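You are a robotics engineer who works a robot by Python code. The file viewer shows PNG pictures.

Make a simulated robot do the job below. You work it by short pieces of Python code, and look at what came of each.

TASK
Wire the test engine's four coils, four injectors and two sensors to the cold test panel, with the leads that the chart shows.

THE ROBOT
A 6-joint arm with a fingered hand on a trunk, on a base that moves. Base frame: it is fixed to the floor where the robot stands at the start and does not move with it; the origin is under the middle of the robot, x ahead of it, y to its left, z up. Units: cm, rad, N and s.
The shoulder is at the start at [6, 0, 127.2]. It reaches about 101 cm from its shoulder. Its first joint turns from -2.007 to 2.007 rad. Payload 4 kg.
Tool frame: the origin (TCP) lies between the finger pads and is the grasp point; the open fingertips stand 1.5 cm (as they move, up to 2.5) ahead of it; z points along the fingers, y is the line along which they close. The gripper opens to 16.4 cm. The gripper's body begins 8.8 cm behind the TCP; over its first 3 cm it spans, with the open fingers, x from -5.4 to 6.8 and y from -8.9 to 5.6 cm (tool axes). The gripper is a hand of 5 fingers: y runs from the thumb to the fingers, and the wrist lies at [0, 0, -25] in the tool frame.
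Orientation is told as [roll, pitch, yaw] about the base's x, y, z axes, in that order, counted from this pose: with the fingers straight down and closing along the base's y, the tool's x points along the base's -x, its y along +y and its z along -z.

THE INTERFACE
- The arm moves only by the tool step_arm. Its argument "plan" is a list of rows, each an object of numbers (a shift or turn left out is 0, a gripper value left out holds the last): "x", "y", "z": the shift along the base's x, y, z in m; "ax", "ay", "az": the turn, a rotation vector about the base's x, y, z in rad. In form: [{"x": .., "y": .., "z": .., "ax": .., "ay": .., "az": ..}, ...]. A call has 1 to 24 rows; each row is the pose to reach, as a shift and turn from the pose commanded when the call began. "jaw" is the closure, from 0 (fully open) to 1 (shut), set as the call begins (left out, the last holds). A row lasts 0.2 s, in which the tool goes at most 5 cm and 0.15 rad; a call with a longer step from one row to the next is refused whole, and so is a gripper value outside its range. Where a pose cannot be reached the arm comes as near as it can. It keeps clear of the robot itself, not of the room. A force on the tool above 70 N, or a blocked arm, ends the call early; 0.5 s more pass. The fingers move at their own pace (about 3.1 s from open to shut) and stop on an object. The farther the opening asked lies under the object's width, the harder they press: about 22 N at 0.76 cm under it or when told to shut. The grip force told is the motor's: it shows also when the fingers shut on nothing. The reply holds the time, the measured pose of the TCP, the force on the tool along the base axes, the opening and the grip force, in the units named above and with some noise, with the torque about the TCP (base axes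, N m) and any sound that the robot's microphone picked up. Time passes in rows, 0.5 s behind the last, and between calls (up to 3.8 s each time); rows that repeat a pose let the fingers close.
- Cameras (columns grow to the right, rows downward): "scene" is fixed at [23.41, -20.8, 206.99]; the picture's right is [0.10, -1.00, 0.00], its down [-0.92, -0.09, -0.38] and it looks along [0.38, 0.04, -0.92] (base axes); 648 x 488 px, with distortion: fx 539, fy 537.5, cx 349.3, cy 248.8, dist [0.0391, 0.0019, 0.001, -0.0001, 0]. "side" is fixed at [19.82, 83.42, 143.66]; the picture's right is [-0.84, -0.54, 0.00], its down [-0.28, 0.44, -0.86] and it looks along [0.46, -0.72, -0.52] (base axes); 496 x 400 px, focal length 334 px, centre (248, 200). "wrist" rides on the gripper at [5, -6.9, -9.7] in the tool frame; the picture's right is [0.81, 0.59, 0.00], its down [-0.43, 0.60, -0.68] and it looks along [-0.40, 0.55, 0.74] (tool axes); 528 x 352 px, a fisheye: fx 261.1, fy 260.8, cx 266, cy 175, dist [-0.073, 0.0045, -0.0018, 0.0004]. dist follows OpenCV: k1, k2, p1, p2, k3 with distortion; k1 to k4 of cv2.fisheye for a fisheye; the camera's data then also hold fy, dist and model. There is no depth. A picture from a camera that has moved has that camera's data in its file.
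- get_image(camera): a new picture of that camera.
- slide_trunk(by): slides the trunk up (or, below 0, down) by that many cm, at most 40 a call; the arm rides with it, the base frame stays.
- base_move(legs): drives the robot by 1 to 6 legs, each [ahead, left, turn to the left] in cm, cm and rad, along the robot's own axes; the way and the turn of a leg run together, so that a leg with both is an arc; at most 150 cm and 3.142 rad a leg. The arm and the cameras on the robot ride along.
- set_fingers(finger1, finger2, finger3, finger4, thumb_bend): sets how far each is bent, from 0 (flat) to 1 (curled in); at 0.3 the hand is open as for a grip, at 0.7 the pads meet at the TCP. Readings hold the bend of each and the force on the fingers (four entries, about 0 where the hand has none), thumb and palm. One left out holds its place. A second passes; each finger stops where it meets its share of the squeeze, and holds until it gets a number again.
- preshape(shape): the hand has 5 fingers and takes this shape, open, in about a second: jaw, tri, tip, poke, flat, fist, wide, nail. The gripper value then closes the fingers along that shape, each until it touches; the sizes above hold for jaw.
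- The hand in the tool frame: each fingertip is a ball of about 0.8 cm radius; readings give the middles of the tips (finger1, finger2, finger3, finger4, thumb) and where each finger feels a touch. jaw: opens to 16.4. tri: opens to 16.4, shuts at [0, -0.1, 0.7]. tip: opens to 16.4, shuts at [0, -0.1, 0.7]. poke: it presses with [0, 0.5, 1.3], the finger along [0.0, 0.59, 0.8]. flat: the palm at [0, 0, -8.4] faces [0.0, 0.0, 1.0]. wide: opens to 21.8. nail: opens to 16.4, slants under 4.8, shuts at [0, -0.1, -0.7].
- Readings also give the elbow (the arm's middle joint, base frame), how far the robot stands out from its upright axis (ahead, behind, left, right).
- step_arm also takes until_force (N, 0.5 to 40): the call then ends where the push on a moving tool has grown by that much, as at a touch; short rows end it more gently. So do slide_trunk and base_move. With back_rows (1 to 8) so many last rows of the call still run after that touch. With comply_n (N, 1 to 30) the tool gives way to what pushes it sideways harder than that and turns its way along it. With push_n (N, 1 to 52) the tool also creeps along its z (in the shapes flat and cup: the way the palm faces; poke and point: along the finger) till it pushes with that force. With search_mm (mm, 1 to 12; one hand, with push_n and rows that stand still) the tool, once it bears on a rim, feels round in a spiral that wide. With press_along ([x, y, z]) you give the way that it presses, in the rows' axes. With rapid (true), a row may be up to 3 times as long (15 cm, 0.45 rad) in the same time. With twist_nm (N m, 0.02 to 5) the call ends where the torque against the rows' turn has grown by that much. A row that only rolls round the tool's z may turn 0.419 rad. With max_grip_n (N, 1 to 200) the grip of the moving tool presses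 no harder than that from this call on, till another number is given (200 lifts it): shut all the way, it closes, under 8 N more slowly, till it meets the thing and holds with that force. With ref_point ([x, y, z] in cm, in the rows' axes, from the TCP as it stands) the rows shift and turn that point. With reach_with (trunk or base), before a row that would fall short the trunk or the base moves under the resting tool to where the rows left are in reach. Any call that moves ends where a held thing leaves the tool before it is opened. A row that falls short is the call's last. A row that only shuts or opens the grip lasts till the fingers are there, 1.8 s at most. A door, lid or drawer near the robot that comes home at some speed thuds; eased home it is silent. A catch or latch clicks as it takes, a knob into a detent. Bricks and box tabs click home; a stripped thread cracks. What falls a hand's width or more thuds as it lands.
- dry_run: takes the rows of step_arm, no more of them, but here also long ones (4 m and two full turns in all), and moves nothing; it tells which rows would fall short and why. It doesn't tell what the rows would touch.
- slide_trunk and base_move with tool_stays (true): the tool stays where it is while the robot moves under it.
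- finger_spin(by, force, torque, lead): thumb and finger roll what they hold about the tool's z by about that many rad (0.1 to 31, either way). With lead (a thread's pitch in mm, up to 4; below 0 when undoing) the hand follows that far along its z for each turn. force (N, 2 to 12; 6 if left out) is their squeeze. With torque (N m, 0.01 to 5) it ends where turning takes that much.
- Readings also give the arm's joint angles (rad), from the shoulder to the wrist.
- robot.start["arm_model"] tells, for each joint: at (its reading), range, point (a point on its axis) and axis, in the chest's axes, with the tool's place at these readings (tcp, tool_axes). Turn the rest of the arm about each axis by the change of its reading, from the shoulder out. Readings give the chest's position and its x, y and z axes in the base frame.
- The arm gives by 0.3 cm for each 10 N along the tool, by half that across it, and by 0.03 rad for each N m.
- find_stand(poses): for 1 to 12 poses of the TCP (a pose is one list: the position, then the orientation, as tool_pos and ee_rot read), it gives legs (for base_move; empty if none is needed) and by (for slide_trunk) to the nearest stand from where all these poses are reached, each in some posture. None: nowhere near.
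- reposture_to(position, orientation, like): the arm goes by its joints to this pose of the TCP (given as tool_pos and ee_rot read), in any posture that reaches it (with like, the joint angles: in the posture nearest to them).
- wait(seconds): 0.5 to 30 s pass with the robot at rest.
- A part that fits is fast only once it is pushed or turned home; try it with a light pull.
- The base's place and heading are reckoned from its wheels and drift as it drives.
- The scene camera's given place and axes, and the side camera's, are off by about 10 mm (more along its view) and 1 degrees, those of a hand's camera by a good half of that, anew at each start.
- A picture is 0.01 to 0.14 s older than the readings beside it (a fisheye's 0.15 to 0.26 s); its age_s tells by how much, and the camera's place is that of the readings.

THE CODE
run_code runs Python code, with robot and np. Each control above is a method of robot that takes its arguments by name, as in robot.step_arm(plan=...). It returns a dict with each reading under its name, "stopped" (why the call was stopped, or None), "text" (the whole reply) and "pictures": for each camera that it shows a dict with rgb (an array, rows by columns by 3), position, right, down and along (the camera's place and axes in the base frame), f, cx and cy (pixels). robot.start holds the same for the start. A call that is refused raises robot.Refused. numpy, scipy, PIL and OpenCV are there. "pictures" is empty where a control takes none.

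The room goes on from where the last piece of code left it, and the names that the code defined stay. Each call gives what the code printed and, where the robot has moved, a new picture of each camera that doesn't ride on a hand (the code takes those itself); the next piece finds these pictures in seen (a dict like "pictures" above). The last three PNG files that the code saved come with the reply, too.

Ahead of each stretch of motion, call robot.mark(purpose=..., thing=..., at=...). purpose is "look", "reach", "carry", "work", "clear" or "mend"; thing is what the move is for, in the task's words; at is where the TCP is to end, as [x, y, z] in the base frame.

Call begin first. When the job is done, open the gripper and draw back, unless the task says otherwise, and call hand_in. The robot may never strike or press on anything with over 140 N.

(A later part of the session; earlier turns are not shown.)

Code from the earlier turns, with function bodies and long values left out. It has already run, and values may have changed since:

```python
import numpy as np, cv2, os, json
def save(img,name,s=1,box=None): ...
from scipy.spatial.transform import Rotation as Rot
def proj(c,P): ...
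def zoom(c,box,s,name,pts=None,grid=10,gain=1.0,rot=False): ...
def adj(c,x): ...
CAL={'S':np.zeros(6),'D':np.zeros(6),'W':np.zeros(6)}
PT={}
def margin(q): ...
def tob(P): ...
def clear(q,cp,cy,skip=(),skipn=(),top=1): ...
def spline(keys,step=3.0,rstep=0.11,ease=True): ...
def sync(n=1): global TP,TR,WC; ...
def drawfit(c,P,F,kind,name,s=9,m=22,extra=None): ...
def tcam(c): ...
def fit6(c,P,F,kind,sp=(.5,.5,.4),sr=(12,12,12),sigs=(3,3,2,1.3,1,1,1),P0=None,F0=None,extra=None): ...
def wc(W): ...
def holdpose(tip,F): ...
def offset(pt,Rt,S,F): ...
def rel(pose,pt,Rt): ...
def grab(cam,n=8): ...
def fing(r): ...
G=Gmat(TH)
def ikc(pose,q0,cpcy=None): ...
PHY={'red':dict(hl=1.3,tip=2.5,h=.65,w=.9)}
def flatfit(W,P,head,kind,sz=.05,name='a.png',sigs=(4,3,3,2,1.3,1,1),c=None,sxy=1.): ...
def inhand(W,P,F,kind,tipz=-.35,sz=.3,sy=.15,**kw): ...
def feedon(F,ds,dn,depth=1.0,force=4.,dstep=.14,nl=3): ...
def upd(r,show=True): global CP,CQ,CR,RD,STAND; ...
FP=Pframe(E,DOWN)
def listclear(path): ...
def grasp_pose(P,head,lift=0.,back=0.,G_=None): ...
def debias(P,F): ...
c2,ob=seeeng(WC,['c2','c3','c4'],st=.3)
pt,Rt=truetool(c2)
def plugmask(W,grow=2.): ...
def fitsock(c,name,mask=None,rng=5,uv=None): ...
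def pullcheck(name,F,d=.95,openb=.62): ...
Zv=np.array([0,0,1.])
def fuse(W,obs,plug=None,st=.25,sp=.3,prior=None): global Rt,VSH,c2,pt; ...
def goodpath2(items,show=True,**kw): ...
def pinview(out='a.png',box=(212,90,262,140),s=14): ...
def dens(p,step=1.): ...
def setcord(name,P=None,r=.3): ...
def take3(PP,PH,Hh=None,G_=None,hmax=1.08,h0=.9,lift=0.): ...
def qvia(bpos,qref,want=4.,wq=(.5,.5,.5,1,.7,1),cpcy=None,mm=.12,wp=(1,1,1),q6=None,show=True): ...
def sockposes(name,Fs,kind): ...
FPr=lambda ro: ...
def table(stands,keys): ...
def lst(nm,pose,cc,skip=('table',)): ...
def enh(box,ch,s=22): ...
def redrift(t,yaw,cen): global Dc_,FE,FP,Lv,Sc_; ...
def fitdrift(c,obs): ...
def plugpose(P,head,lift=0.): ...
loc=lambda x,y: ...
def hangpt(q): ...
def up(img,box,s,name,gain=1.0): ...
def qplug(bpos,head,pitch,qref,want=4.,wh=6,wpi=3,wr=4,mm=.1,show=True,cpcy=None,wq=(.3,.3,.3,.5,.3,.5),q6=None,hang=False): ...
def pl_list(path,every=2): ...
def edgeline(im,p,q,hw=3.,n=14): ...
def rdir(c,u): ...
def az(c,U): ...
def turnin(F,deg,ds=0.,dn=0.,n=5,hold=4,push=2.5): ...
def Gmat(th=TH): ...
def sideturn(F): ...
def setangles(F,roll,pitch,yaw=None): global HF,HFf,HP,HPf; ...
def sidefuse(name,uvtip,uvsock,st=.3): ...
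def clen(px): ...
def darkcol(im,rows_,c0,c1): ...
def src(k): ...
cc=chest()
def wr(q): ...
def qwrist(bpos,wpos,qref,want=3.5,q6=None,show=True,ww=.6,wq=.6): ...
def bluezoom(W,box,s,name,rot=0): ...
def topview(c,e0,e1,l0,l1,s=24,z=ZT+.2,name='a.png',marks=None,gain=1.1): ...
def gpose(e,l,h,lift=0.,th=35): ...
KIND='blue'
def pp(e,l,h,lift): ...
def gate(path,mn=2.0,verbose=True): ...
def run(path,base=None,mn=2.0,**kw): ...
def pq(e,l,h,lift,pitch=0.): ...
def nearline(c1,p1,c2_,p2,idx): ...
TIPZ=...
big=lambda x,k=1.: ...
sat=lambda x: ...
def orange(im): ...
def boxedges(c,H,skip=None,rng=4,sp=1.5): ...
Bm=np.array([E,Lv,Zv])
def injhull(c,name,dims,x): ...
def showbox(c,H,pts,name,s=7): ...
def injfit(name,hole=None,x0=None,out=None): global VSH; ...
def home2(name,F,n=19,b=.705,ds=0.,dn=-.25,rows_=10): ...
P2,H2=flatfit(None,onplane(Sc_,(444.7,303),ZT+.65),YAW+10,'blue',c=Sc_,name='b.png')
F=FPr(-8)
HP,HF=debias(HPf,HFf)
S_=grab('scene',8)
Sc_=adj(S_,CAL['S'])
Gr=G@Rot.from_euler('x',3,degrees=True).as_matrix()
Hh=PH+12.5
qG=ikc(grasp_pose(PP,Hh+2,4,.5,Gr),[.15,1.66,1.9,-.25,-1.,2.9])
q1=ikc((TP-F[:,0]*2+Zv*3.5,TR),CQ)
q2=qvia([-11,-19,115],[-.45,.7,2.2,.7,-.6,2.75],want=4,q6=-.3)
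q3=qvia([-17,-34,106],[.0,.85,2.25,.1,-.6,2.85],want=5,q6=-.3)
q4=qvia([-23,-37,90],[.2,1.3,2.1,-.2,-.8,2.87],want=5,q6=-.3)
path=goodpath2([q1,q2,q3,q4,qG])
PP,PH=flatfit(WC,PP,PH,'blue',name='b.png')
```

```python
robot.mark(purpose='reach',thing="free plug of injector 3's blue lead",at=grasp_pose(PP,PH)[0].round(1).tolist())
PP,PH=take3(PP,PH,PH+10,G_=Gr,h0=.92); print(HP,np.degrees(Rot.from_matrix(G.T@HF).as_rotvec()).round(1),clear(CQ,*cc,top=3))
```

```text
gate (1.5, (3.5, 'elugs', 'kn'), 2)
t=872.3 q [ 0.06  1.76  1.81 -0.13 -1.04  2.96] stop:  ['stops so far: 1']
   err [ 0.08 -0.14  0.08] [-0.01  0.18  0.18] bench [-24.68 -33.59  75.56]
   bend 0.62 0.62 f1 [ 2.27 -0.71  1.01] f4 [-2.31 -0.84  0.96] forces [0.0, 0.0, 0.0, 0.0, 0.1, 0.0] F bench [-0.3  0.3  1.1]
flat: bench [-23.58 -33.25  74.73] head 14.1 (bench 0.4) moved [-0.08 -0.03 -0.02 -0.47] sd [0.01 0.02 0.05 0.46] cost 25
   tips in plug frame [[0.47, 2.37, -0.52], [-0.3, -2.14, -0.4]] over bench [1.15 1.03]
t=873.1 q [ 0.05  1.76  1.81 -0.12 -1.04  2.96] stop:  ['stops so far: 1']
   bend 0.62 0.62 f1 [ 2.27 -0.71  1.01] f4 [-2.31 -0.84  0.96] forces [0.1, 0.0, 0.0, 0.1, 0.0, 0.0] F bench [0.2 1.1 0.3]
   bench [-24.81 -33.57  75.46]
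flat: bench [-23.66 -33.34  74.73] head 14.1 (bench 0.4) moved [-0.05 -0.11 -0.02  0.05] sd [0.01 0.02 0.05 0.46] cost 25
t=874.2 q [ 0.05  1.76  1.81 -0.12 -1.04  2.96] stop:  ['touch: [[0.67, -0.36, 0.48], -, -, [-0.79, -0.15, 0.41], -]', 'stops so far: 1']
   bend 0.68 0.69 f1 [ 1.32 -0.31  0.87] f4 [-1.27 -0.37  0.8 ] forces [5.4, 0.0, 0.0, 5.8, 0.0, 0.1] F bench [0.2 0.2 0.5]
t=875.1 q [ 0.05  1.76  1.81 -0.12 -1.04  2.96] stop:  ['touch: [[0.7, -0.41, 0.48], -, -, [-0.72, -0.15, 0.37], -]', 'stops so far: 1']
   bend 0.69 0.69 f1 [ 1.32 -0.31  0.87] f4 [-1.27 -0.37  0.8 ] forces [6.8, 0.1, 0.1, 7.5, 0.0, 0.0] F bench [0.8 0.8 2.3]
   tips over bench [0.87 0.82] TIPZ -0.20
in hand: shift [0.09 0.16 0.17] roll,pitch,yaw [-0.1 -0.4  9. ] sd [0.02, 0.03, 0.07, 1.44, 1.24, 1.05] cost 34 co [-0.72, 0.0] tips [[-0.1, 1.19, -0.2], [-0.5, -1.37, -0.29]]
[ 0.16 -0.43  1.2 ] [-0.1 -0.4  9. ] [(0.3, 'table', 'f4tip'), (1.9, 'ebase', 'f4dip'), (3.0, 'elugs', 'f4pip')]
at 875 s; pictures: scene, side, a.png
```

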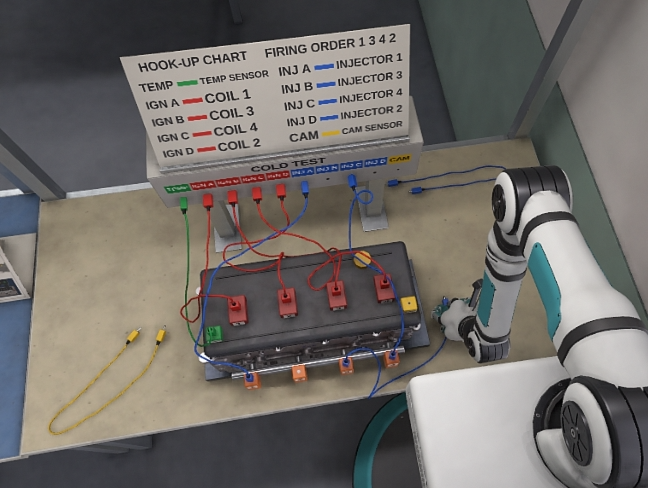

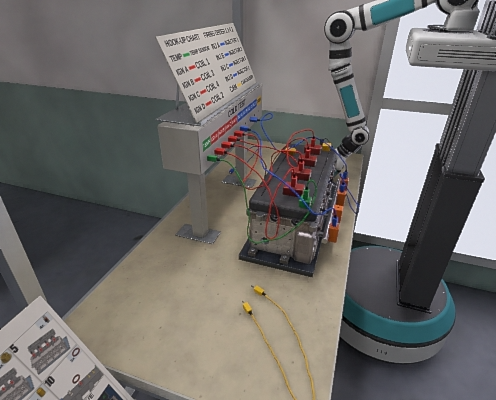

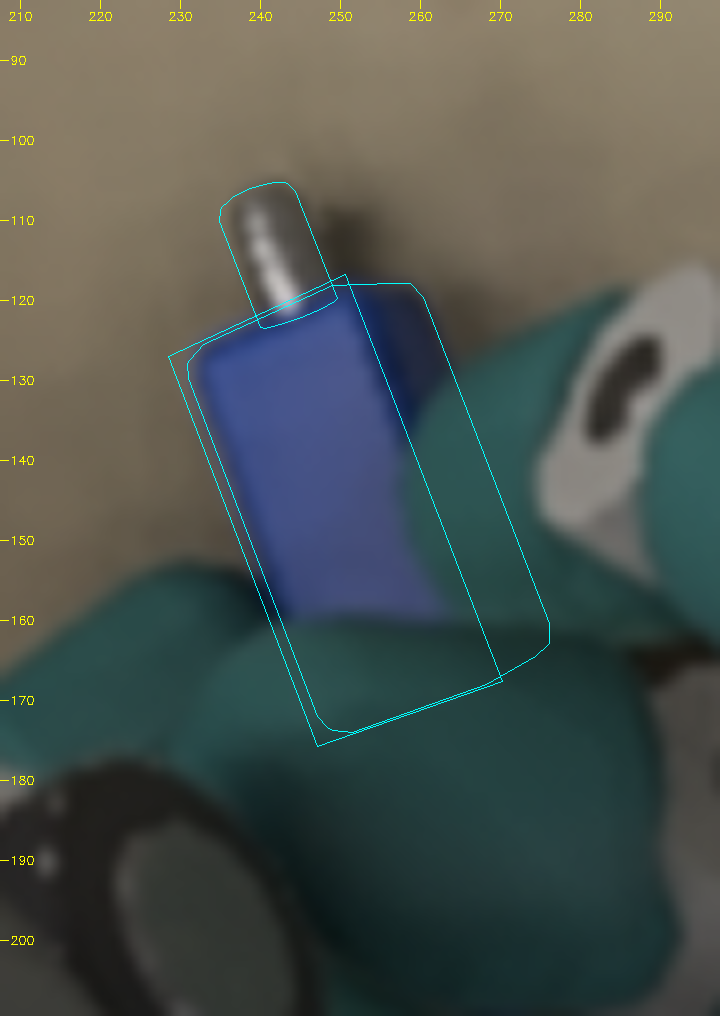

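```python
S=PT['INJB']
for ro in (0,-5): lst('INJB %d'%ro,holdpose(S-FP[:,0]*2,FPr(ro)),cc)
F=FPr(-3); qP=ikc(holdpose(S-F[:,0]*2.0,F),[-.6,.92,1.9,1.1,-.4,2.4]); print(qP,clear(qP,*cc,top=4))
q1=ikc(pq(-25,-35,6,4,-3),CQ); print(q1,clear(q1,*cc,top=2))
qa=qplug([-39,-42,86],12,-22,[.4,1.3,2.25,-.3,-.7,2.7],hang=True,q6=-.25,want=5,wr=2,wpi=1.5,wh=2)
qb=qplug([-42,-47,100],12,-28,[.5,.9,2.4,-.1,-.4,2.4],hang=True,q6=-.22,want=5,wr=1,wpi=1.5,wh=2)
qc=qplug([-33,-41,119],8,-22,[0,.35,2.47,1.4,-.5,1.4],hang=True,q6=-.22,want=5,wr=.5,wpi=1,wh=2)
qd=qplug([-23,-24,127],5,-5,[-.3,.15,2.45,1.5,-.28,1.7],hang=True,q6=-.22,want=5,wr=.7,wpi=1,wh=2)
qe=qplug([-18,-6,124],2,0,[-.65,.35,2.25,1.25,-.28,2.3],hang=True,q6=-.25,want=5,wr=1,wpi=1,wh=2)
qf=qplug([-15,-6.5,113],0,-2,[-.66,.7,2.0,1.25,-.35,2.35],hang=True,q6=-.25,want=3,wr=1,wpi=2,wh=3)
path=goodpath2([q1,qa,qb,qc,qd,qe,qf,qP])
if path:
    pl_list(path,3); gate(path,3); print([round(float(np.linalg.norm(tob(p+R@(HP-HF[:,0]*2.6))-[-36.3,-5.9,89.5]))) for p,R in path])
```

```text
INJB 0     0.40 [-0.54  0.92  1.91 -2.47  0.34 -0.34] cl -1.8 sum -2.8 | 0.20 [-0.54  0.92  1.91  0.68 -0.34  2.8 ] cl -1.8 sum 3.5
INJB -5    0.68 [-0.57  0.92  1.88 -2.17  0.36 -0.64] cl -2.0 sum -2.8 | 0.50 [-0.57  0.92  1.88  0.97 -0.36  2.5 ] cl -2.0 sum 3.5
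[-0.57  0.92  1.9   0.87 -0.35  2.61] [(-1.8, 'arcs', 'f3pip'), (0.7, 'PINJA', 'f4dip'), (0.7, 'blue1~22', 'f4dip'), (1.4, 'PINJC', 'f1dip')]
[ 0.23  1.63  1.95 -0.32 -0.97  2.9 ] [(4.3, 'table', 'f1tip'), (5.0, 'elugs', 'f4pip')]
   via [-33.1 -40.8  86.2] [ 0.43  1.33  2.2  -0.38 -0.56  2.7 ] (10.5, 'table', 'f1tip') head 12 pitch -22 roll 1 hang [-39. -42.  86.]
   via [-36.2 -46.1  99.9] [ 0.59  0.85  2.47 -0.6  -0.22  2.82] (9.5, 'chest', 'wrist') head 10 pitch -30 roll 1 hang [-41.9 -47.   99.9]
   via [-27.3 -42.7 118.9] [-0.28  0.43  2.47  1.98 -0.84  1.1 ] (17.7, 'chest', 'wrist') head 7 pitch -26 roll 49 hang [-33. -41. 119.]
   via [-16.7 -23.5 127.6] [-0.48  0.09  2.47  1.84 -0.44  1.33] (17.1, 'ch1', 'f1tip') head 3 pitch -2 roll 21 hang [-23. -24. 127.]
   via [-11.8  -5.8 124.8] [-0.65  0.35  2.23  1.26 -0.26  2.27] (11.2, 'ch1', 'f1tip') head 2 pitch 3 roll -3 hang [-18.  -6. 124.]
   via [ -8.7  -6.5 113.7] [-0.61  0.68  2.04  1.2  -0.27  2.33] (4.9, 'arcs', 'f4tip') head -0 pitch -2 roll 2 hang [-15.   -6.5 113. ]
rows 36 margin 0.07 dq 0.29 q end [-0.57  0.92  1.9   0.87 -0.35  2.61] min clear [(-1.9, 'arcs', 'f3pip', 35), (-0.3, 'arcs', 'f3dip', 34)] end (-1.9, 'arcs', 'f3pip', 35)
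   way [[-25, -34, 77], [-34, -41, 87], [-35, -47, 100], [-23, -50, 108], [-24, -49, 115], [-23, -38, 122], [-17, -25, 127], [-13, -10, 127], [-9, -6, 114]] min|j6| 0.220 dry True
0 [-25. -34.  77.] [ 0.15  1.7   1.88 -0.25 -1.01  2.93] h 4 p -1 r 1 [(2.1, 'table', 'f4tip'), (3.8, 'ebase', 'f4dip')]
3 [-32. -40.  84.] [ 0.4   1.4   2.15 -0.37 -0.64  2.71] h 11 p -19 r 1 [(8.7, 'table', 'f1tip'), (10.2, 'elugs', 'f4pip')]
6 [-37. -44.  94.] [ 0.55  1.05  2.38 -0.52 -0.32  2.76] h 11 p -29 r -2 [(10.3, 'chest', 'wrist'), (12.7, 'wall', 'fore')]
9 [-32. -48. 102.] [ 0.56  0.77  2.46 -0.46 -0.25  2.72] h 9 p -25 r 6 [(11.2, 'chest', 'wrist'), (15.3, 'wall', 'fore')]
12 [-23. -50. 108.] [ 0.33  0.66  2.46  0.32 -0.44  2.2 ] h 4 p -14 r 23 [(14.9, 'chest', 'wrist'), (16.4, 'wall', 'f1pip')]
15 [-23. -50. 113.] [ 0.05  0.58  2.46  1.2  -0.65  1.62] h -1 p -14 r 42 [(16.9, 'wall', 'f1tip'), (17.1, 'chest', 'wrist')]
18 [-28. -43. 118.] [-0.26  0.45  2.47  1.97 -0.84  1.1 ] h 7 p -26 r 49 [(17.7, 'chest', 'wrist'), (20.5, 'arcs', 'kn')]
21 [-21. -35. 123.] [-0.38  0.25  2.47  1.94 -0.7   1.15] h 1 p -13 r 39 [(18.9, 'arcs', 'f4pip'), (19.3, 'chest', 'wrist')]
24 [-17. -25. 127.] [-0.46  0.1   2.47  1.86 -0.46  1.3 ] h 2 p -3 r 22 [(17.2, 'ch1', 'f1tip'), (18.5, 'arcs', 'f4tip')]
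27 [-14. -14. 127.] [-0.59  0.18  2.38  1.54 -0.32  1.84] h 3 p 3 r 7 [(14.6, 'ch1', 'f1tip'), (15.9, 'ch2', 'f1tip')]
30 [-11.  -5. 122.] [-0.65  0.45  2.17  1.24 -0.26  2.29] h 2 p 2 r -2 [(9.7, 'ch1', 'f1tip'), (10.3, 'panel', 'f1tip')]
33 [ -8.  -7. 111.] [-0.6   0.76  2.    1.13 -0.29  2.39] h -1 p -2 r 3 [(2.2, 'arcs', 'f4tip'), (4.0, 'PINJA', 'f4tip')]
35 [ -5.  -8. 106.] [-0.57  0.92  1.9   0.87 -0.35  2.61] h 0 p 0 r 3 [(-1.9, 'arcs', 'f3pip'), (0.7, 'PINJA', 'f4dip')]
   gate (0.9, (3.9, 'ch1', 'cam'), 35)
[33, 33, 34, 35, 36, 37, 38, 40, 43, 44, 46, 48, 49, 51, 52, 52, 51, 50, 48, 47, 47, 46, 46, 46, 46, 44, 44, 43, 43, 42, 40, 38, 35, 34, 33, 33]
at 875 s; pictures: scene, side
```

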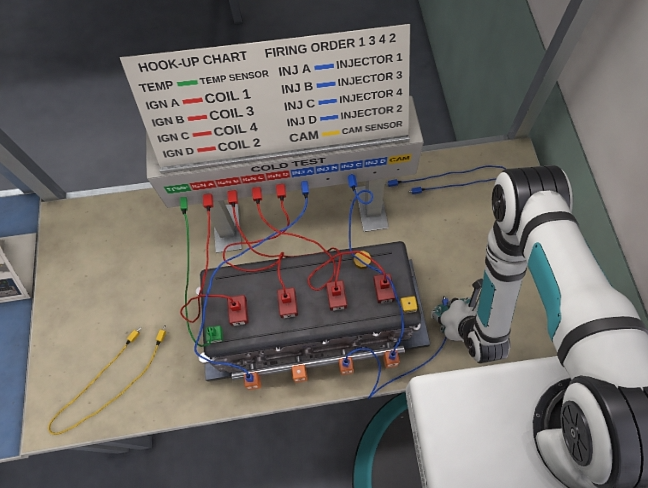

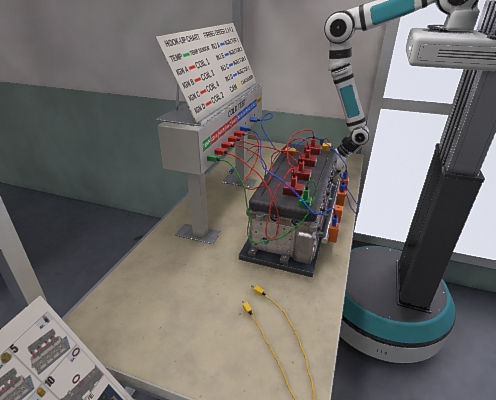

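```python
qa=qplug([-39,-42,86],10,-25,[.35,1.3,2.25,-.1,-.6,2.5],hang=True,q6=-.25,want=5,wr=1,wpi=1.5,wh=2,wq=(.3,.3,.3,1,.3,.5))
qb=qplug([-41,-46,99],8,-32,[.3,.9,2.45,.7,-.35,1.9],hang=True,q6=-.25,want=5,wr=.3,wpi=1,wh=2,wq=(.3,.3,.3,1.5,.3,.5))
qb2=qplug([-36,-43.5,110],6,-28,[0,.6,2.47,1.4,-.5,1.4],hang=True,q6=-.22,want=5,wr=.3,wpi=1,wh=2)
qc=qplug([-29,-37,120],5,-18,[-.2,.35,2.47,1.7,-.55,1.3],hang=True,q6=-.22,want=5,wr=.5,wpi=1,wh=2)
qd=qplug([-22,-22,126],4,-5,[-.4,.15,2.45,1.6,-.35,1.6],hang=True,q6=-.22,want=5,wr=.7,wpi=1,wh=2)
path=goodpath2([q1,qa,qb,qb2,qc,qd,qe,qf,qP])
if path:
    gate(path,3); print([round(float(np.linalg.norm(tob(p+R@(HP-HF[:,0]*2.6))-[-36.3,-5.9,89.5]))) for p,R in path]); print([tob(p).round().astype(int).tolist() for p,R in path[:18]])
```

```text
via [-33.1 -41.2  86.1] [ 0.33  1.32  2.2  -0.13 -0.54  2.6 ] (10.3, 'table', 'f4tip') head 10 pitch -26 roll 6 hang [-39. -42.  86.]
   via [-35.5 -46.2  98.8] [ 0.27  0.91  2.45  0.69 -0.34  1.93] (11.3, 'chest', 'wrist') head 8 pitch -36 roll 18 hang [-41. -46.  99.]
   via [-30.4 -45.2 109.9] [-0.14  0.67  2.47  1.7  -0.65  1.37] (15.5, 'chest', 'wrist') head 6 pitch -30 roll 43 hang [-36.  -43.5 110. ]
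   via [-23.  -37.8 120.1] [-0.29  0.31  2.47  1.98 -0.65  1.06] (18.5, 'arcs', 'f4pip') head 4 pitch -20 roll 38 hang [-29. -37. 120.]
   via [-15.7 -21.6 126.7] [-0.41  0.11  2.47  1.73 -0.24  1.48] (15.7, 'ch1', 'f1tip') head 3 pitch -2 roll 10 hang [-22. -22. 126.]
rows 31 margin 0.07 dq 0.29 q end [-0.57  0.92  1.9   0.87 -0.35  2.61] min clear [(-1.9, 'arcs', 'f3pip', 30), (-0.3, 'arcs', 'f3dip', 29)] end (-1.9, 'arcs', 'f3pip', 30)
   way [[-25, -34, 77], [-32, -40, 84], [-36, -44, 94], [-33, -48, 103], [-29, -44, 112], [-23, -38, 120], [-17, -29, 124], [-15, -18, 127], [-12, -7, 125], [-9, -6, 115], [-5, -8, 106]] min|j6| 0.236 dry True
   gate (0.9, (3.9, 'ch1', 'cam'), 30)
[33, 33, 34, 35, 36, 37, 39, 41, 43, 44, 45, 45, 44, 44, 45, 46, 46, 45, 45, 45, 44, 43, 43, 42, 42, 40, 38, 36, 34, 33, 33]
[[-25, -34, 77], [-27, -36, 80], [-29, -38, 82], [-32, -40, 84], [-33, -42, 87], [-34, -43, 90], [-36, -44, 94], [-36, -46, 97], [-34, -47, 100], [-33, -48, 103], [-32, -48, 106], [-31, -46, 109], [-29, -44, 112], [-27, -42, 114], [-25, -40, 117], [-23, -38, 120], [-21, -35, 122], [-19, -32, 123]]
at 875 s; pictures: scene, side
```

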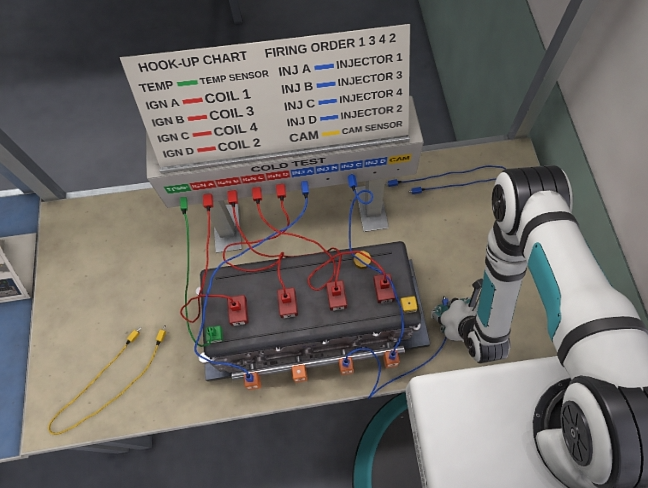

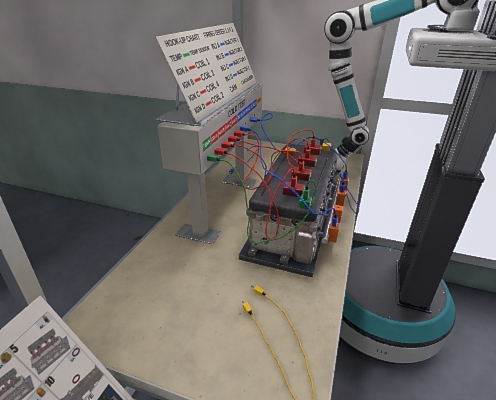

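```python
full=path; k=12
robot.mark(purpose='carry',thing="blue plug of injector 3's lead to INJ B",at=full[-1][0].round(1).tolist())
r=run(full[:k],mn=3); fing(r); D_=grab('side',6); Dc_=adj(D_,CAL['D']); S_=grab('scene',6); Sc_=adj(S_,CAL['S'])
zoom(Dc_,(300,70,390,220),6,'a.png',gain=1.1); zoom(Sc_,(330,230,600,410),4,'b.png',gain=1.1)
```

```text
gate (1.8, (4.8, 'elugs', 'kn'), 0)
t=878.1 q [-0.11  0.69  2.47  1.63 -0.65  1.42] stop:  ['touch: [[0.84, -0.37, 0.45], -, -, [-0.69, 0.01, 0.42], -]', 'stops so far: 1']
   err [ 0.06 -0.36  0.11] [ 0.05 -0.33 -0.12] bench [-30.91 -46.36 109.03]
   bend 0.69 0.69 f1 [ 1.35 -0.22  0.85] f4 [-1.27 -0.09  0.76] forces [6.8, 0.1, 0.1, 6.8, 0.0, 0.0] F bench [ 0.8  0.5 -0.4]
at 878 s; pictures: scene, side, a.png, b.png
```

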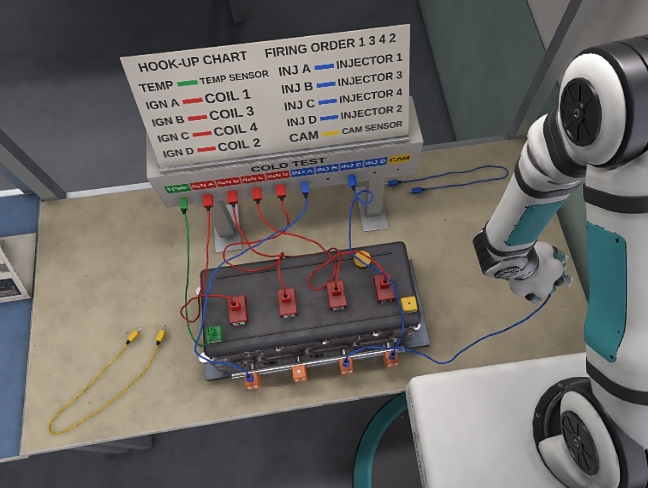

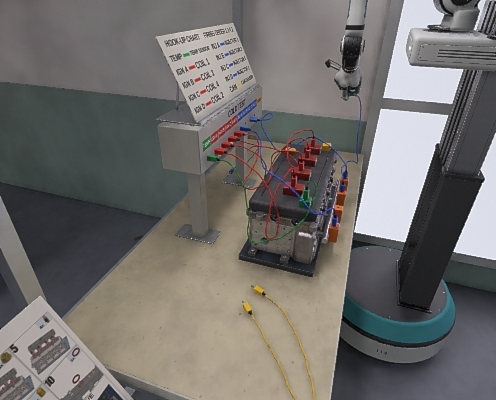

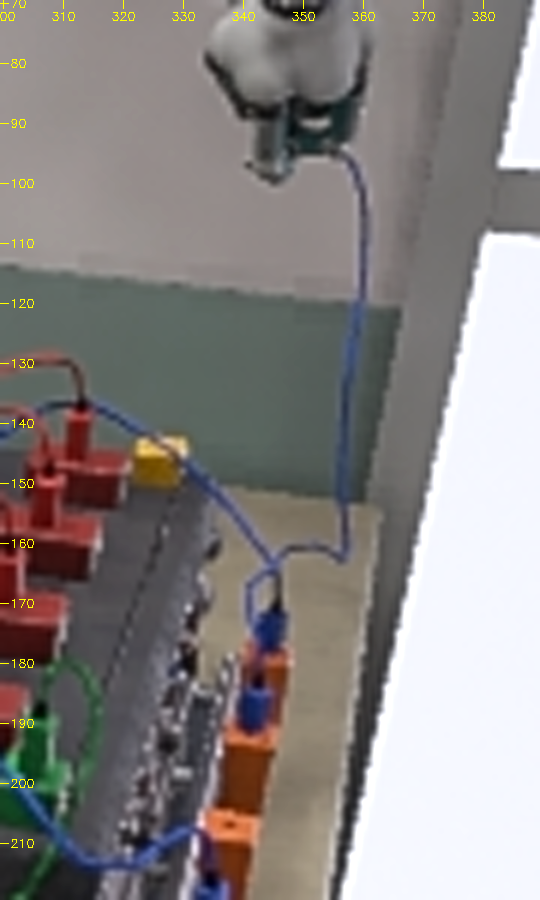

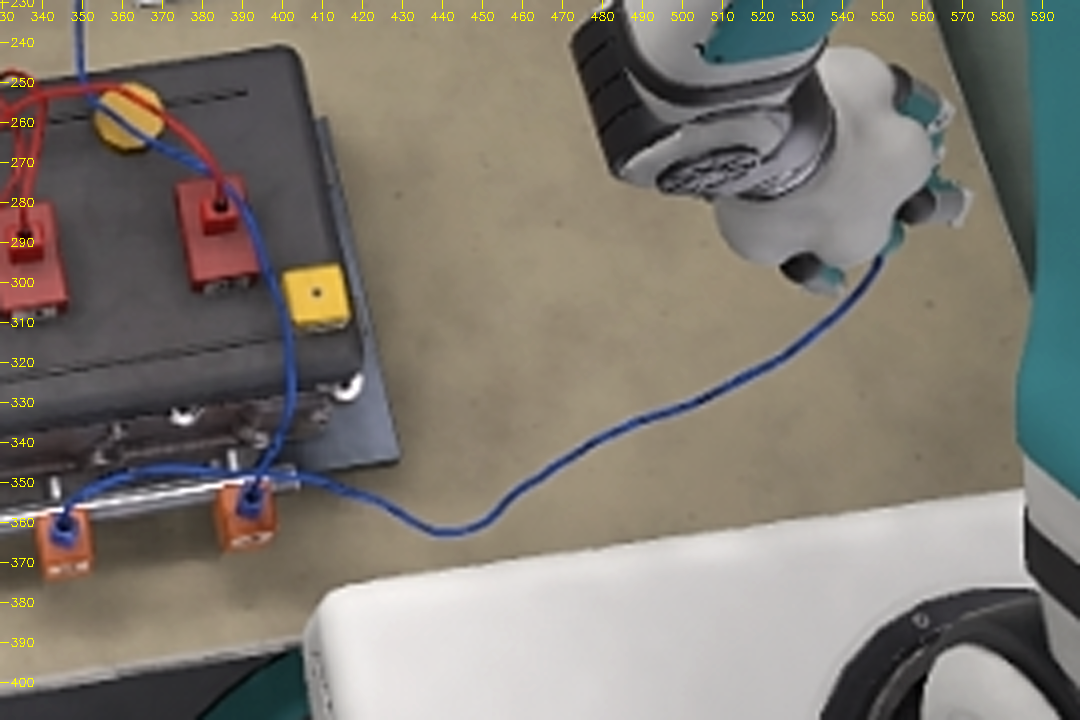

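```python
qc=qplug([-29,-37,123],5,-18,[-.25,.3,2.47,1.9,-.6,1.1],hang=True,q6=-.22,want=5,wr=.5,wpi=1,wh=2)
qd=qplug([-22,-21,131],4,-3,[-.45,.05,2.45,1.7,-.35,1.5],hang=True,q6=-.22,want=5,wr=.7,wpi=1,wh=2)
qe=qplug([-18,-3,128],2,2,[-.68,.3,2.2,1.25,-.28,2.3],hang=True,q6=-.25,want=5,wr=1,wpi=1,wh=2)
qf=qplug([-15,-5,115],0,-2,[-.64,.65,2.03,1.15,-.3,2.4],hang=True,q6=-.25,want=3,wr=1,wpi=2,wh=3)
qP=ikc(holdpose(S-F[:,0]*2.4+Zv*.3,F),qP)
path=goodpath2([qc,qd,qe,qf,qP])
if path and gate(path,3):
    print([round(float(np.linalg.norm(tob(p+R@(HP-HF[:,0]*2.6))-[-36.3,-5.9,89.5]))) for p,R in path])
    r=run(path,mn=3); fing(r); sync(10); save(WC['rgb'],'a.png',2)
    HPf,HFf=inhand(WC,HP,HF,KIND,tipz=TIPZ,sz=.12,sr=(4,4,5))[:2]; HP,HF=debias(HPf,HFf); drawfit(tcam(WC),HPf,HFf,KIND,'b.png',7)
```

```text
via [-23.  -37.8 123.1] [-0.27  0.21  2.47  2.12 -0.68  0.89] (20.8, 'arcs', 'f4pip') head 4 pitch -21 roll 37 hang [-29. -37. 123.]
   via [-15.8 -20.5 131.8] [-0.49 -0.02  2.47  1.9  -0.36  1.32] (17.8, 'ch2', 'f1tip') head 3 pitch 2 roll 13 hang [-22. -21. 131.]
   via [-11.9  -2.9 128.9] [-0.71  0.29  2.22  1.31 -0.3   2.26] (13.0, 'ch1', 'f1tip') head 3 pitch 7 roll -5 hang [-18.  -3. 128.]
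   via [ -8.7  -5.  115.7] [-0.62  0.63  2.06  1.16 -0.25  2.39] (6.5, 'panel', 'f1tip') head 0 pitch -1 roll -1 hang [-15.  -5. 115.]
rows 22 margin 0.10 dq 0.22 q end [-0.57  0.9   1.91  0.87 -0.35  2.62] min clear [(-1.6, 'arcs', 'f3pip', 21), (0.0, 'arcs', 'f3dip', 20)] end (-1.6, 'arcs', 'f3pip', 21)
   way [[-30, -46, 111], [-26, -43, 117], [-23, -38, 123], [-19, -33, 127], [-16, -26, 130], [-16, -19, 132], [-14, -11, 132], [-12, -4, 130], [-10, -3, 122], [-9, -5, 115], [-6, -7, 108]] min|j6| 0.251 dry True
   gate (1.4, (4.4, 'ch1', 'cam'), 21)
[46, 46, 47, 47, 48, 48, 48, 48, 48, 48, 48, 47, 47, 46, 45, 43, 41, 38, 36, 34, 33, 33]
   gate (1.4, (4.4, 'ch1', 'cam'), 21)
t=883.8 q [-0.59  0.9   1.92  0.86 -0.36  2.63] stop:  ['touch: [[0.84, -0.23, 0.43], -, -, [-0.64, -0.03, 0.44], -]', 'stops so far: 1']
   err [-0.53  0.32 -0.24] [ 0.02 -0.11  0.5 ] bench [ -6.15  -7.25 105.79]
   bend 0.69 0.7 f1 [ 1.35 -0.22  0.85] f4 [-1.17  0.08  0.67] forces [6.8, 0.1, 0.1, 6.9, 0.0, 0.1] F bench [ 0.2 -0.3  0.2]
in hand: shift [-0.01  0.12  0.31] roll,pitch,yaw [-1.9 -2.3  2.6] sd [0.01, 0.04, 0.08, 1.19, 1.26, 0.74] cost 33 co [-0.59, 0.0] tips [[-0.22, 1.25, -0.25], [-0.69, -1.25, -0.29]]
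at 884 s; pictures: scene, side, a.png, b.png
```

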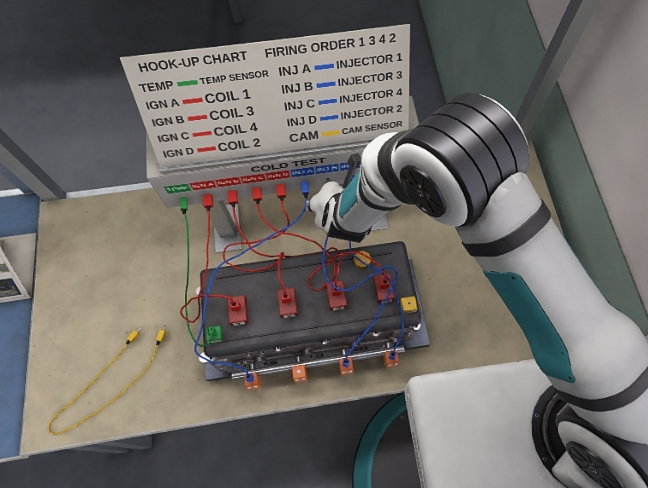

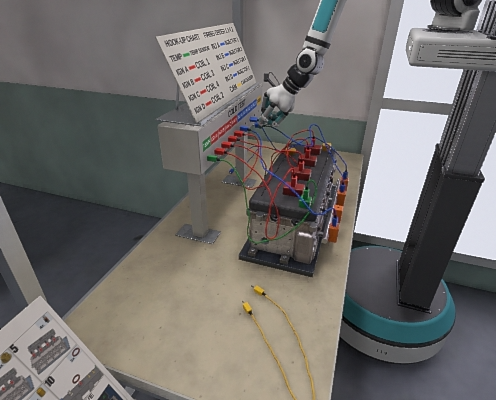

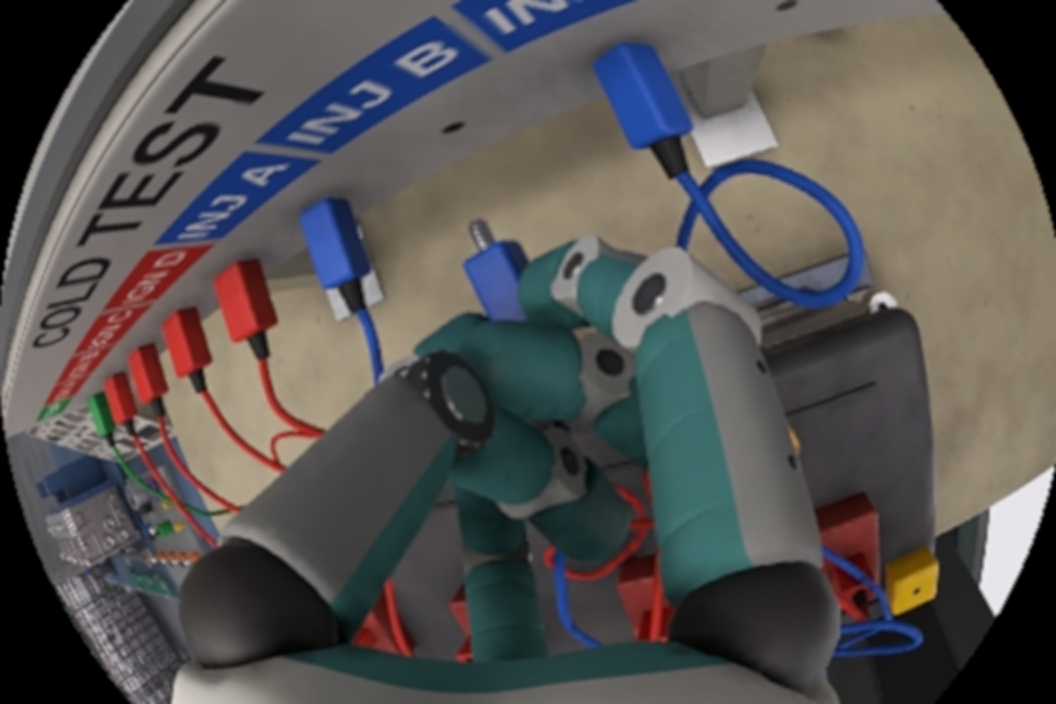

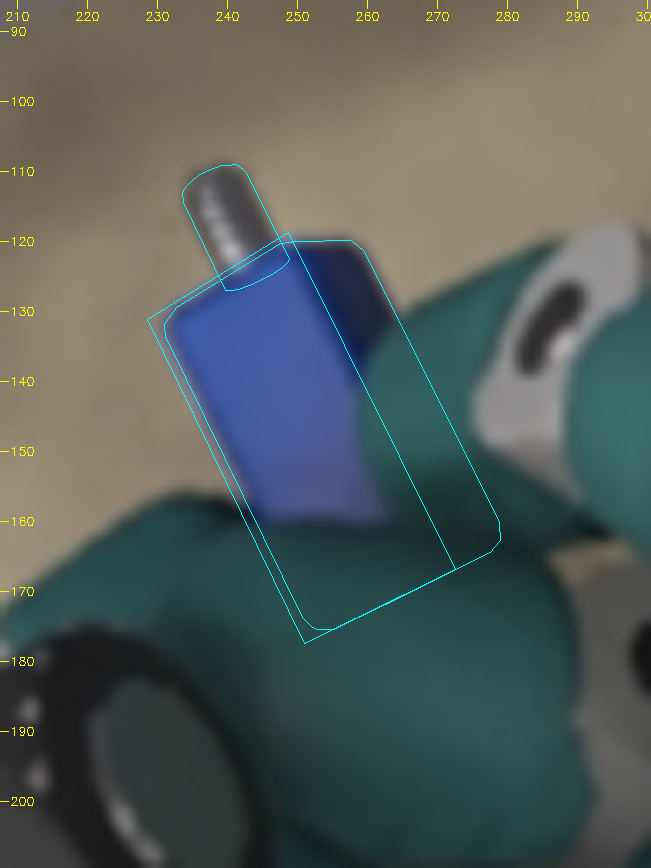

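```python
def mark2(name,F0,kind='blue',out=None,rolls=(-25,-10,0,10,25)):
    best=None
    for ro in rolls:
        F1=F0@Rot.from_euler('x',ro,degrees=True).as_matrix(); P0=PT[name]-F1[:,0]*(PHY[kind]['hl']+.02)
        o=fit6(c2,P0,F1,kind,sp=(.2,.2,.3),sr=(10,1.5,1.5))
        if best is None or o[2]['cost']<best[2]['cost']: best=o; rb=ro
    P,Fq=best[:2]; m=P+Fq[:,0]*(PHY[kind]['hl']+.02); SEAT[name]=Fq
    print('   landmark',name,'off',((m-PT[name])@Bm.T).round(2),'roll',rb,best[2]['x'][3:6],'cost',best[2]['cost'])
    if out: drawfit(c2,P,Fq,kind,out,6)
    return proj(c2,m)[0]
SEAT={}
VSH=np.array([.1,-.3,0]); fuse(WC,{},st=.1); print(proj(c2,S))
ob={'INJB':fitsock(c2,'INJB',None,7)}; fuse(WC,ob,st=.25)
ob['INJA']=mark2('INJA',FP,out='a.png',rolls=(-10,0,10)); ob['INJC']=mark2('INJC',FP,out='b.png',rolls=(-30,-15,15,30))
fuse(WC,ob,st=.3); offset(pt,Rt,S,F); sideturn(F)
```

```text
fused view shift [ 0.1 -0.3  0. ] sd [0.1 0.1 0.1] res []
[[226.11  62.82]]
   fused view shift [ 0.13 -0.31  0.01] sd [0.09 0.08 0.22] res [-0. -0.]
   landmark INJA off [-0.08 -0.03  0.02] roll 0 [1.98, 1.23, -0.67] cost 31
   landmark INJC off [-0.05  0.    0.1 ] roll -30 [-2.41, 0.59, 0.41] cost 31
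   fused view shift [ 0.16 -0.31  0.01] sd [0.02 0.01 0.04] res [ 0.5  1.2 -1.1 -1.9  0.3  0.5]
tip from socket (along,side,down) [-2.8  -0.43  0.13] angles [-2.  -1.6 -6.9]
   turn about the axis by tips line / nominal grip / picture fit [-0.6  0.  -1.9]
at 884 s; pictures: a.png, b.png
```

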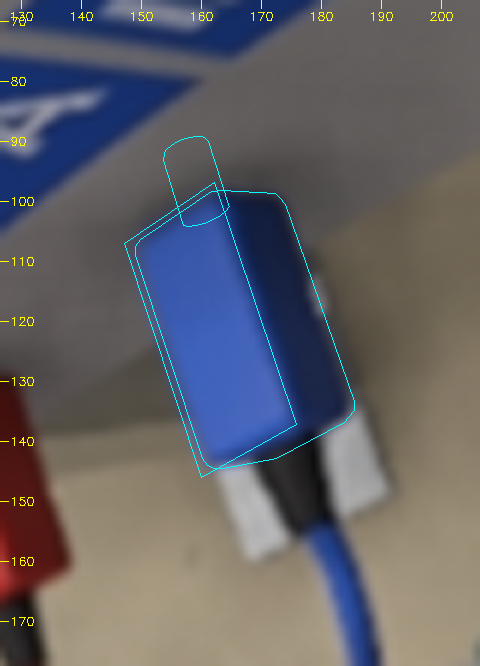

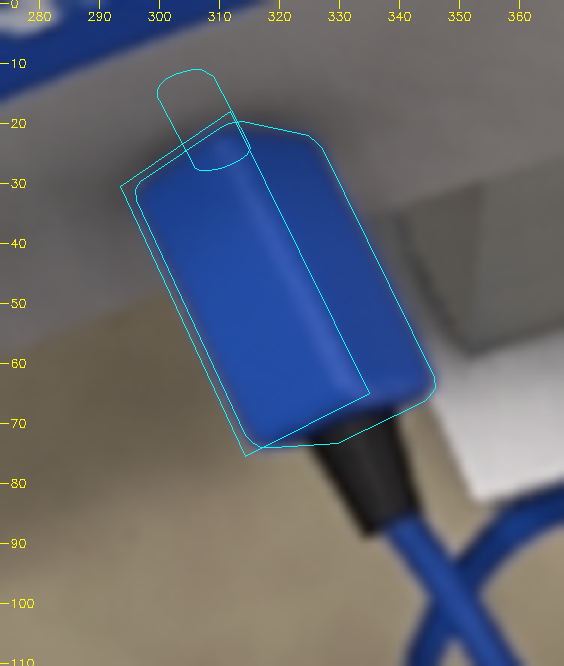

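```python
F=FPr(-5); g=rel(holdpose(S-F[:,0]*.55,F),pt,Rt); q=ikc(g,CQ); print(q.round(2),clear(q,*cc,top=5))
robot.mark(purpose='carry',thing='blue plug into INJ B',at=(g[0]+F[:,0]).round(1).tolist())
path=spline([(TP,TR),g],.9,.05)+[g]; r=run(path); fing(r); sync(10)
def panelfix(name,plugs,empties=(),rng=6):
    global ob
    fuse(WC,{},st=.1); m=plugmask(WC); ob={k:fitsock(c2,k,m,rng) for k in (name,)+tuple(empties) if k}; ob={k:v for k,v in ob.items() if v is not None}
    if ob: fuse(WC,ob,st=.25)
    for k in plugs: ob[k]=mark2(k,SEAT.get(k,FP),rolls=(0,))
    fuse(WC,ob,st=.3)
panelfix('INJB',['INJA','INJC'])
HPf,HFf=inhand(WC,HP,HF,KIND,tipz=TIPZ,sz=.12,sr=(4,4,5))[:2]; HP,HF=debias(HPf,HFf); o_,a_=offset(pt,Rt,S,F); pinview('a.png')
D_=grab('side',16); Dc_=adj(D_,CAL['D']); zoom(Dc_,(236,114,258,132),34,'b.png',gain=1.5); print(proj(Dc_,[S,pt+Rt@(HP+HF[:,0]*2.25)]))
```

```text
[-0.6   0.95  1.84  1.07 -0.41  2.53] [(-2.0, 'arcs', 'f3pip'), (0.5, 'PINJA', 'f4dip'), (0.6, 'blue1~22', 'f4dip'), (1.5, 'blue1~21', 'f3pip'), (1.6, 'PINJC', 'f1dip')]
   gate (1.6, (3.6, 'ch1', 'cam'), 3)
t=884.8 q [-0.6   0.94  1.85  1.08 -0.41  2.52] stop:  ['touch: [[0.78, -0.16, 0.48], -, -, [-0.62, -0.02, 0.39], -]', 'stops so far: 1']
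   err [-0.03 -0.06  0.08] [ 0.08  0.14 -0.35] bench [ -3.98  -7.34 105.91]
   bend 0.69 0.7 f1 [ 1.35 -0.22  0.85] f4 [-1.17  0.08  0.67] forces [6.8, 0.1, 0.1, 7.0, 0.0, 0.0] F bench [-0.5  0.3  0.1]
   fused view shift [ 0.16 -0.31  0.01] sd [0.1 0.1 0.1] res []
   fused view shift [ 0.08 -0.27 -0.01] sd [0.08 0.08 0.22] res [0. 0.]
   landmark INJA off [ 0.03  0.1  -0.07] roll 0 [3.11, 0.63, 1.45] cost 44
   landmark INJC off [-0.14 -0.02  0.24] roll 0 [1.27, 0.37, 0.57] cost 35
   fused view shift [ 0.13 -0.24 -0.09] sd [0.01 0.01 0.04] res [ 0.5  1.3  1.   0.9 -1.  -2.1]
in hand: shift [-0.01  0.11  0.32] roll,pitch,yaw [-2.3 -2.3  2. ] sd [0.02, 0.04, 0.08, 1.26, 1.67, 0.97] cost 29 co [-0.43, 0.0] tips [[-0.24, 1.26, -0.25], [-0.68, -1.25, -0.31]]
tip from socket (along,side,down) [-0.63 -0.03  0.03] angles [-0.3 -0.2 -0.2]
[[244.8  122.76]
 [246.46 123.09]]
at 885 s; pictures: scene, side, a.png, b.png
```

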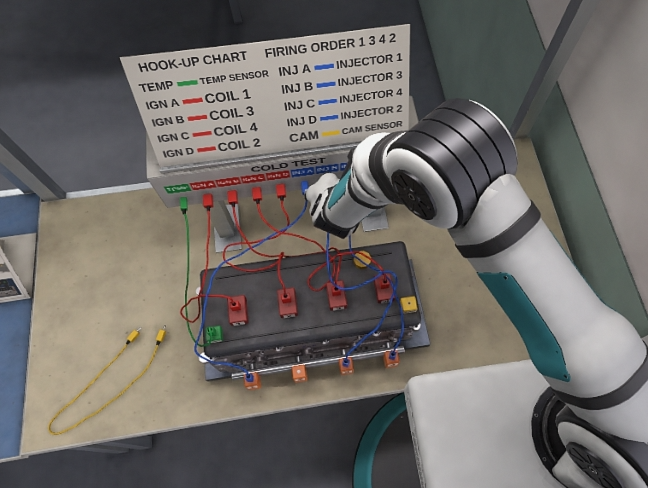

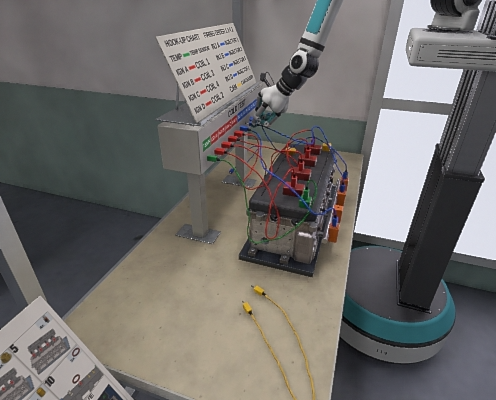

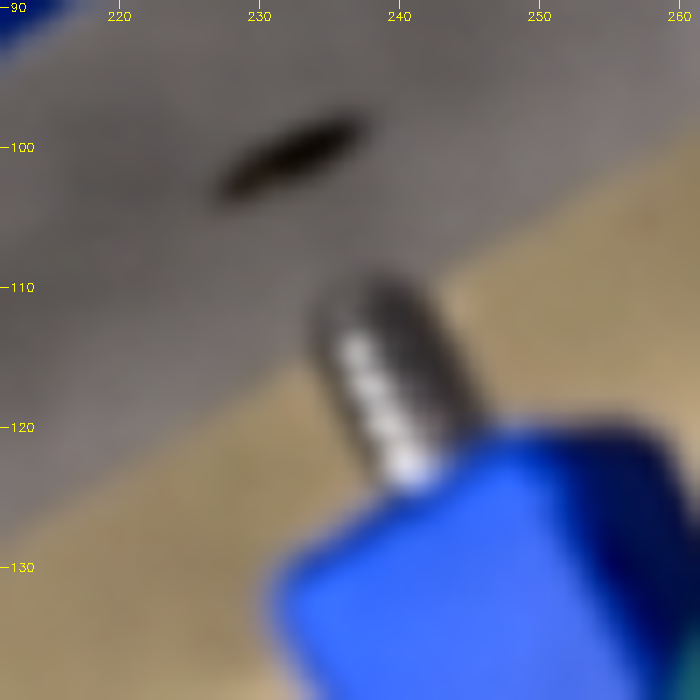

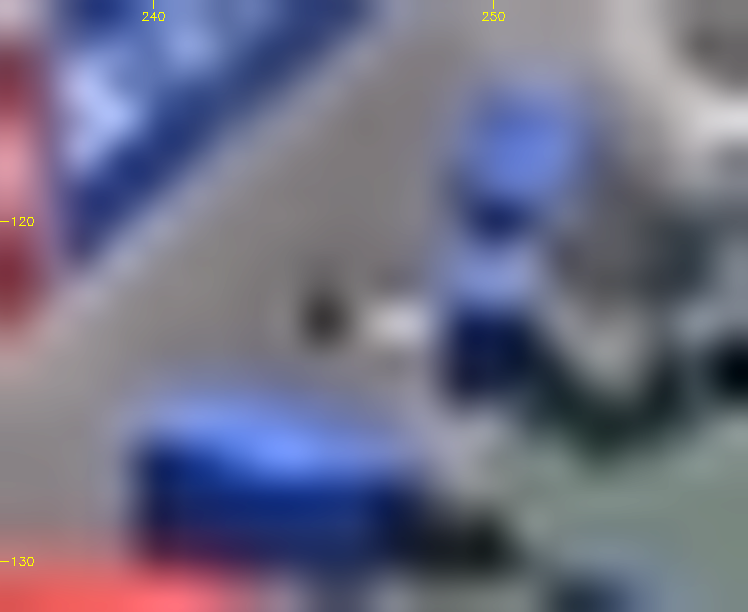

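```python
r=feedon(F,0.02,0.0,1.55,4.5,dstep=.16); sync(10); panelfix(None,['INJA','INJC']); offset(pt,Rt,S,F); print(proj(c2,S)); pinview('a.png')
```

```text
t=887.1 q [-0.59  0.95  1.82  1.11 -0.39  2.48] stop: stopped in row 9: the force on the tool changed by as much as was asked; th ['touch: [[0.81, -0.08, 0.41], -, -, [-0.57, 0.14, 0.32], -]', 'stops so far: 1']
   bend 0.69 0.7 f1 [ 1.26 -0.13  0.71] f4 [-1.18  0.3   0.63] forces [8.1, 0.0, 0.0, 7.7, 0.0, 0.0] F bench [-2.1 -0.7 -0.1]
   moved [ 1.09  0.1  -0.06]
   fused view shift [ 0.13 -0.24 -0.09] sd [0.1 0.1 0.1] res []
   landmark INJA off [ 0.09  0.51 -0.65] roll 0 [-2.34, 0.05, 0.48] cost 54
   landmark INJC off [-0.04  0.08 -0.14] roll 0 [-5.97, 2.21, -0.72] cost 43
   fused view shift [ 0.18 -0.32 -0.  ] sd [0.01 0.02 0.04] res [ 0.1  0.2 -0.1 -0.2]
tip from socket (along,side,down) [ 0.51  0.15 -0.1 ] angles [-0.3 -0.1 -0.2]
[[239.86 120.35]]
at 887 s; pictures: scene, side, a.png
```

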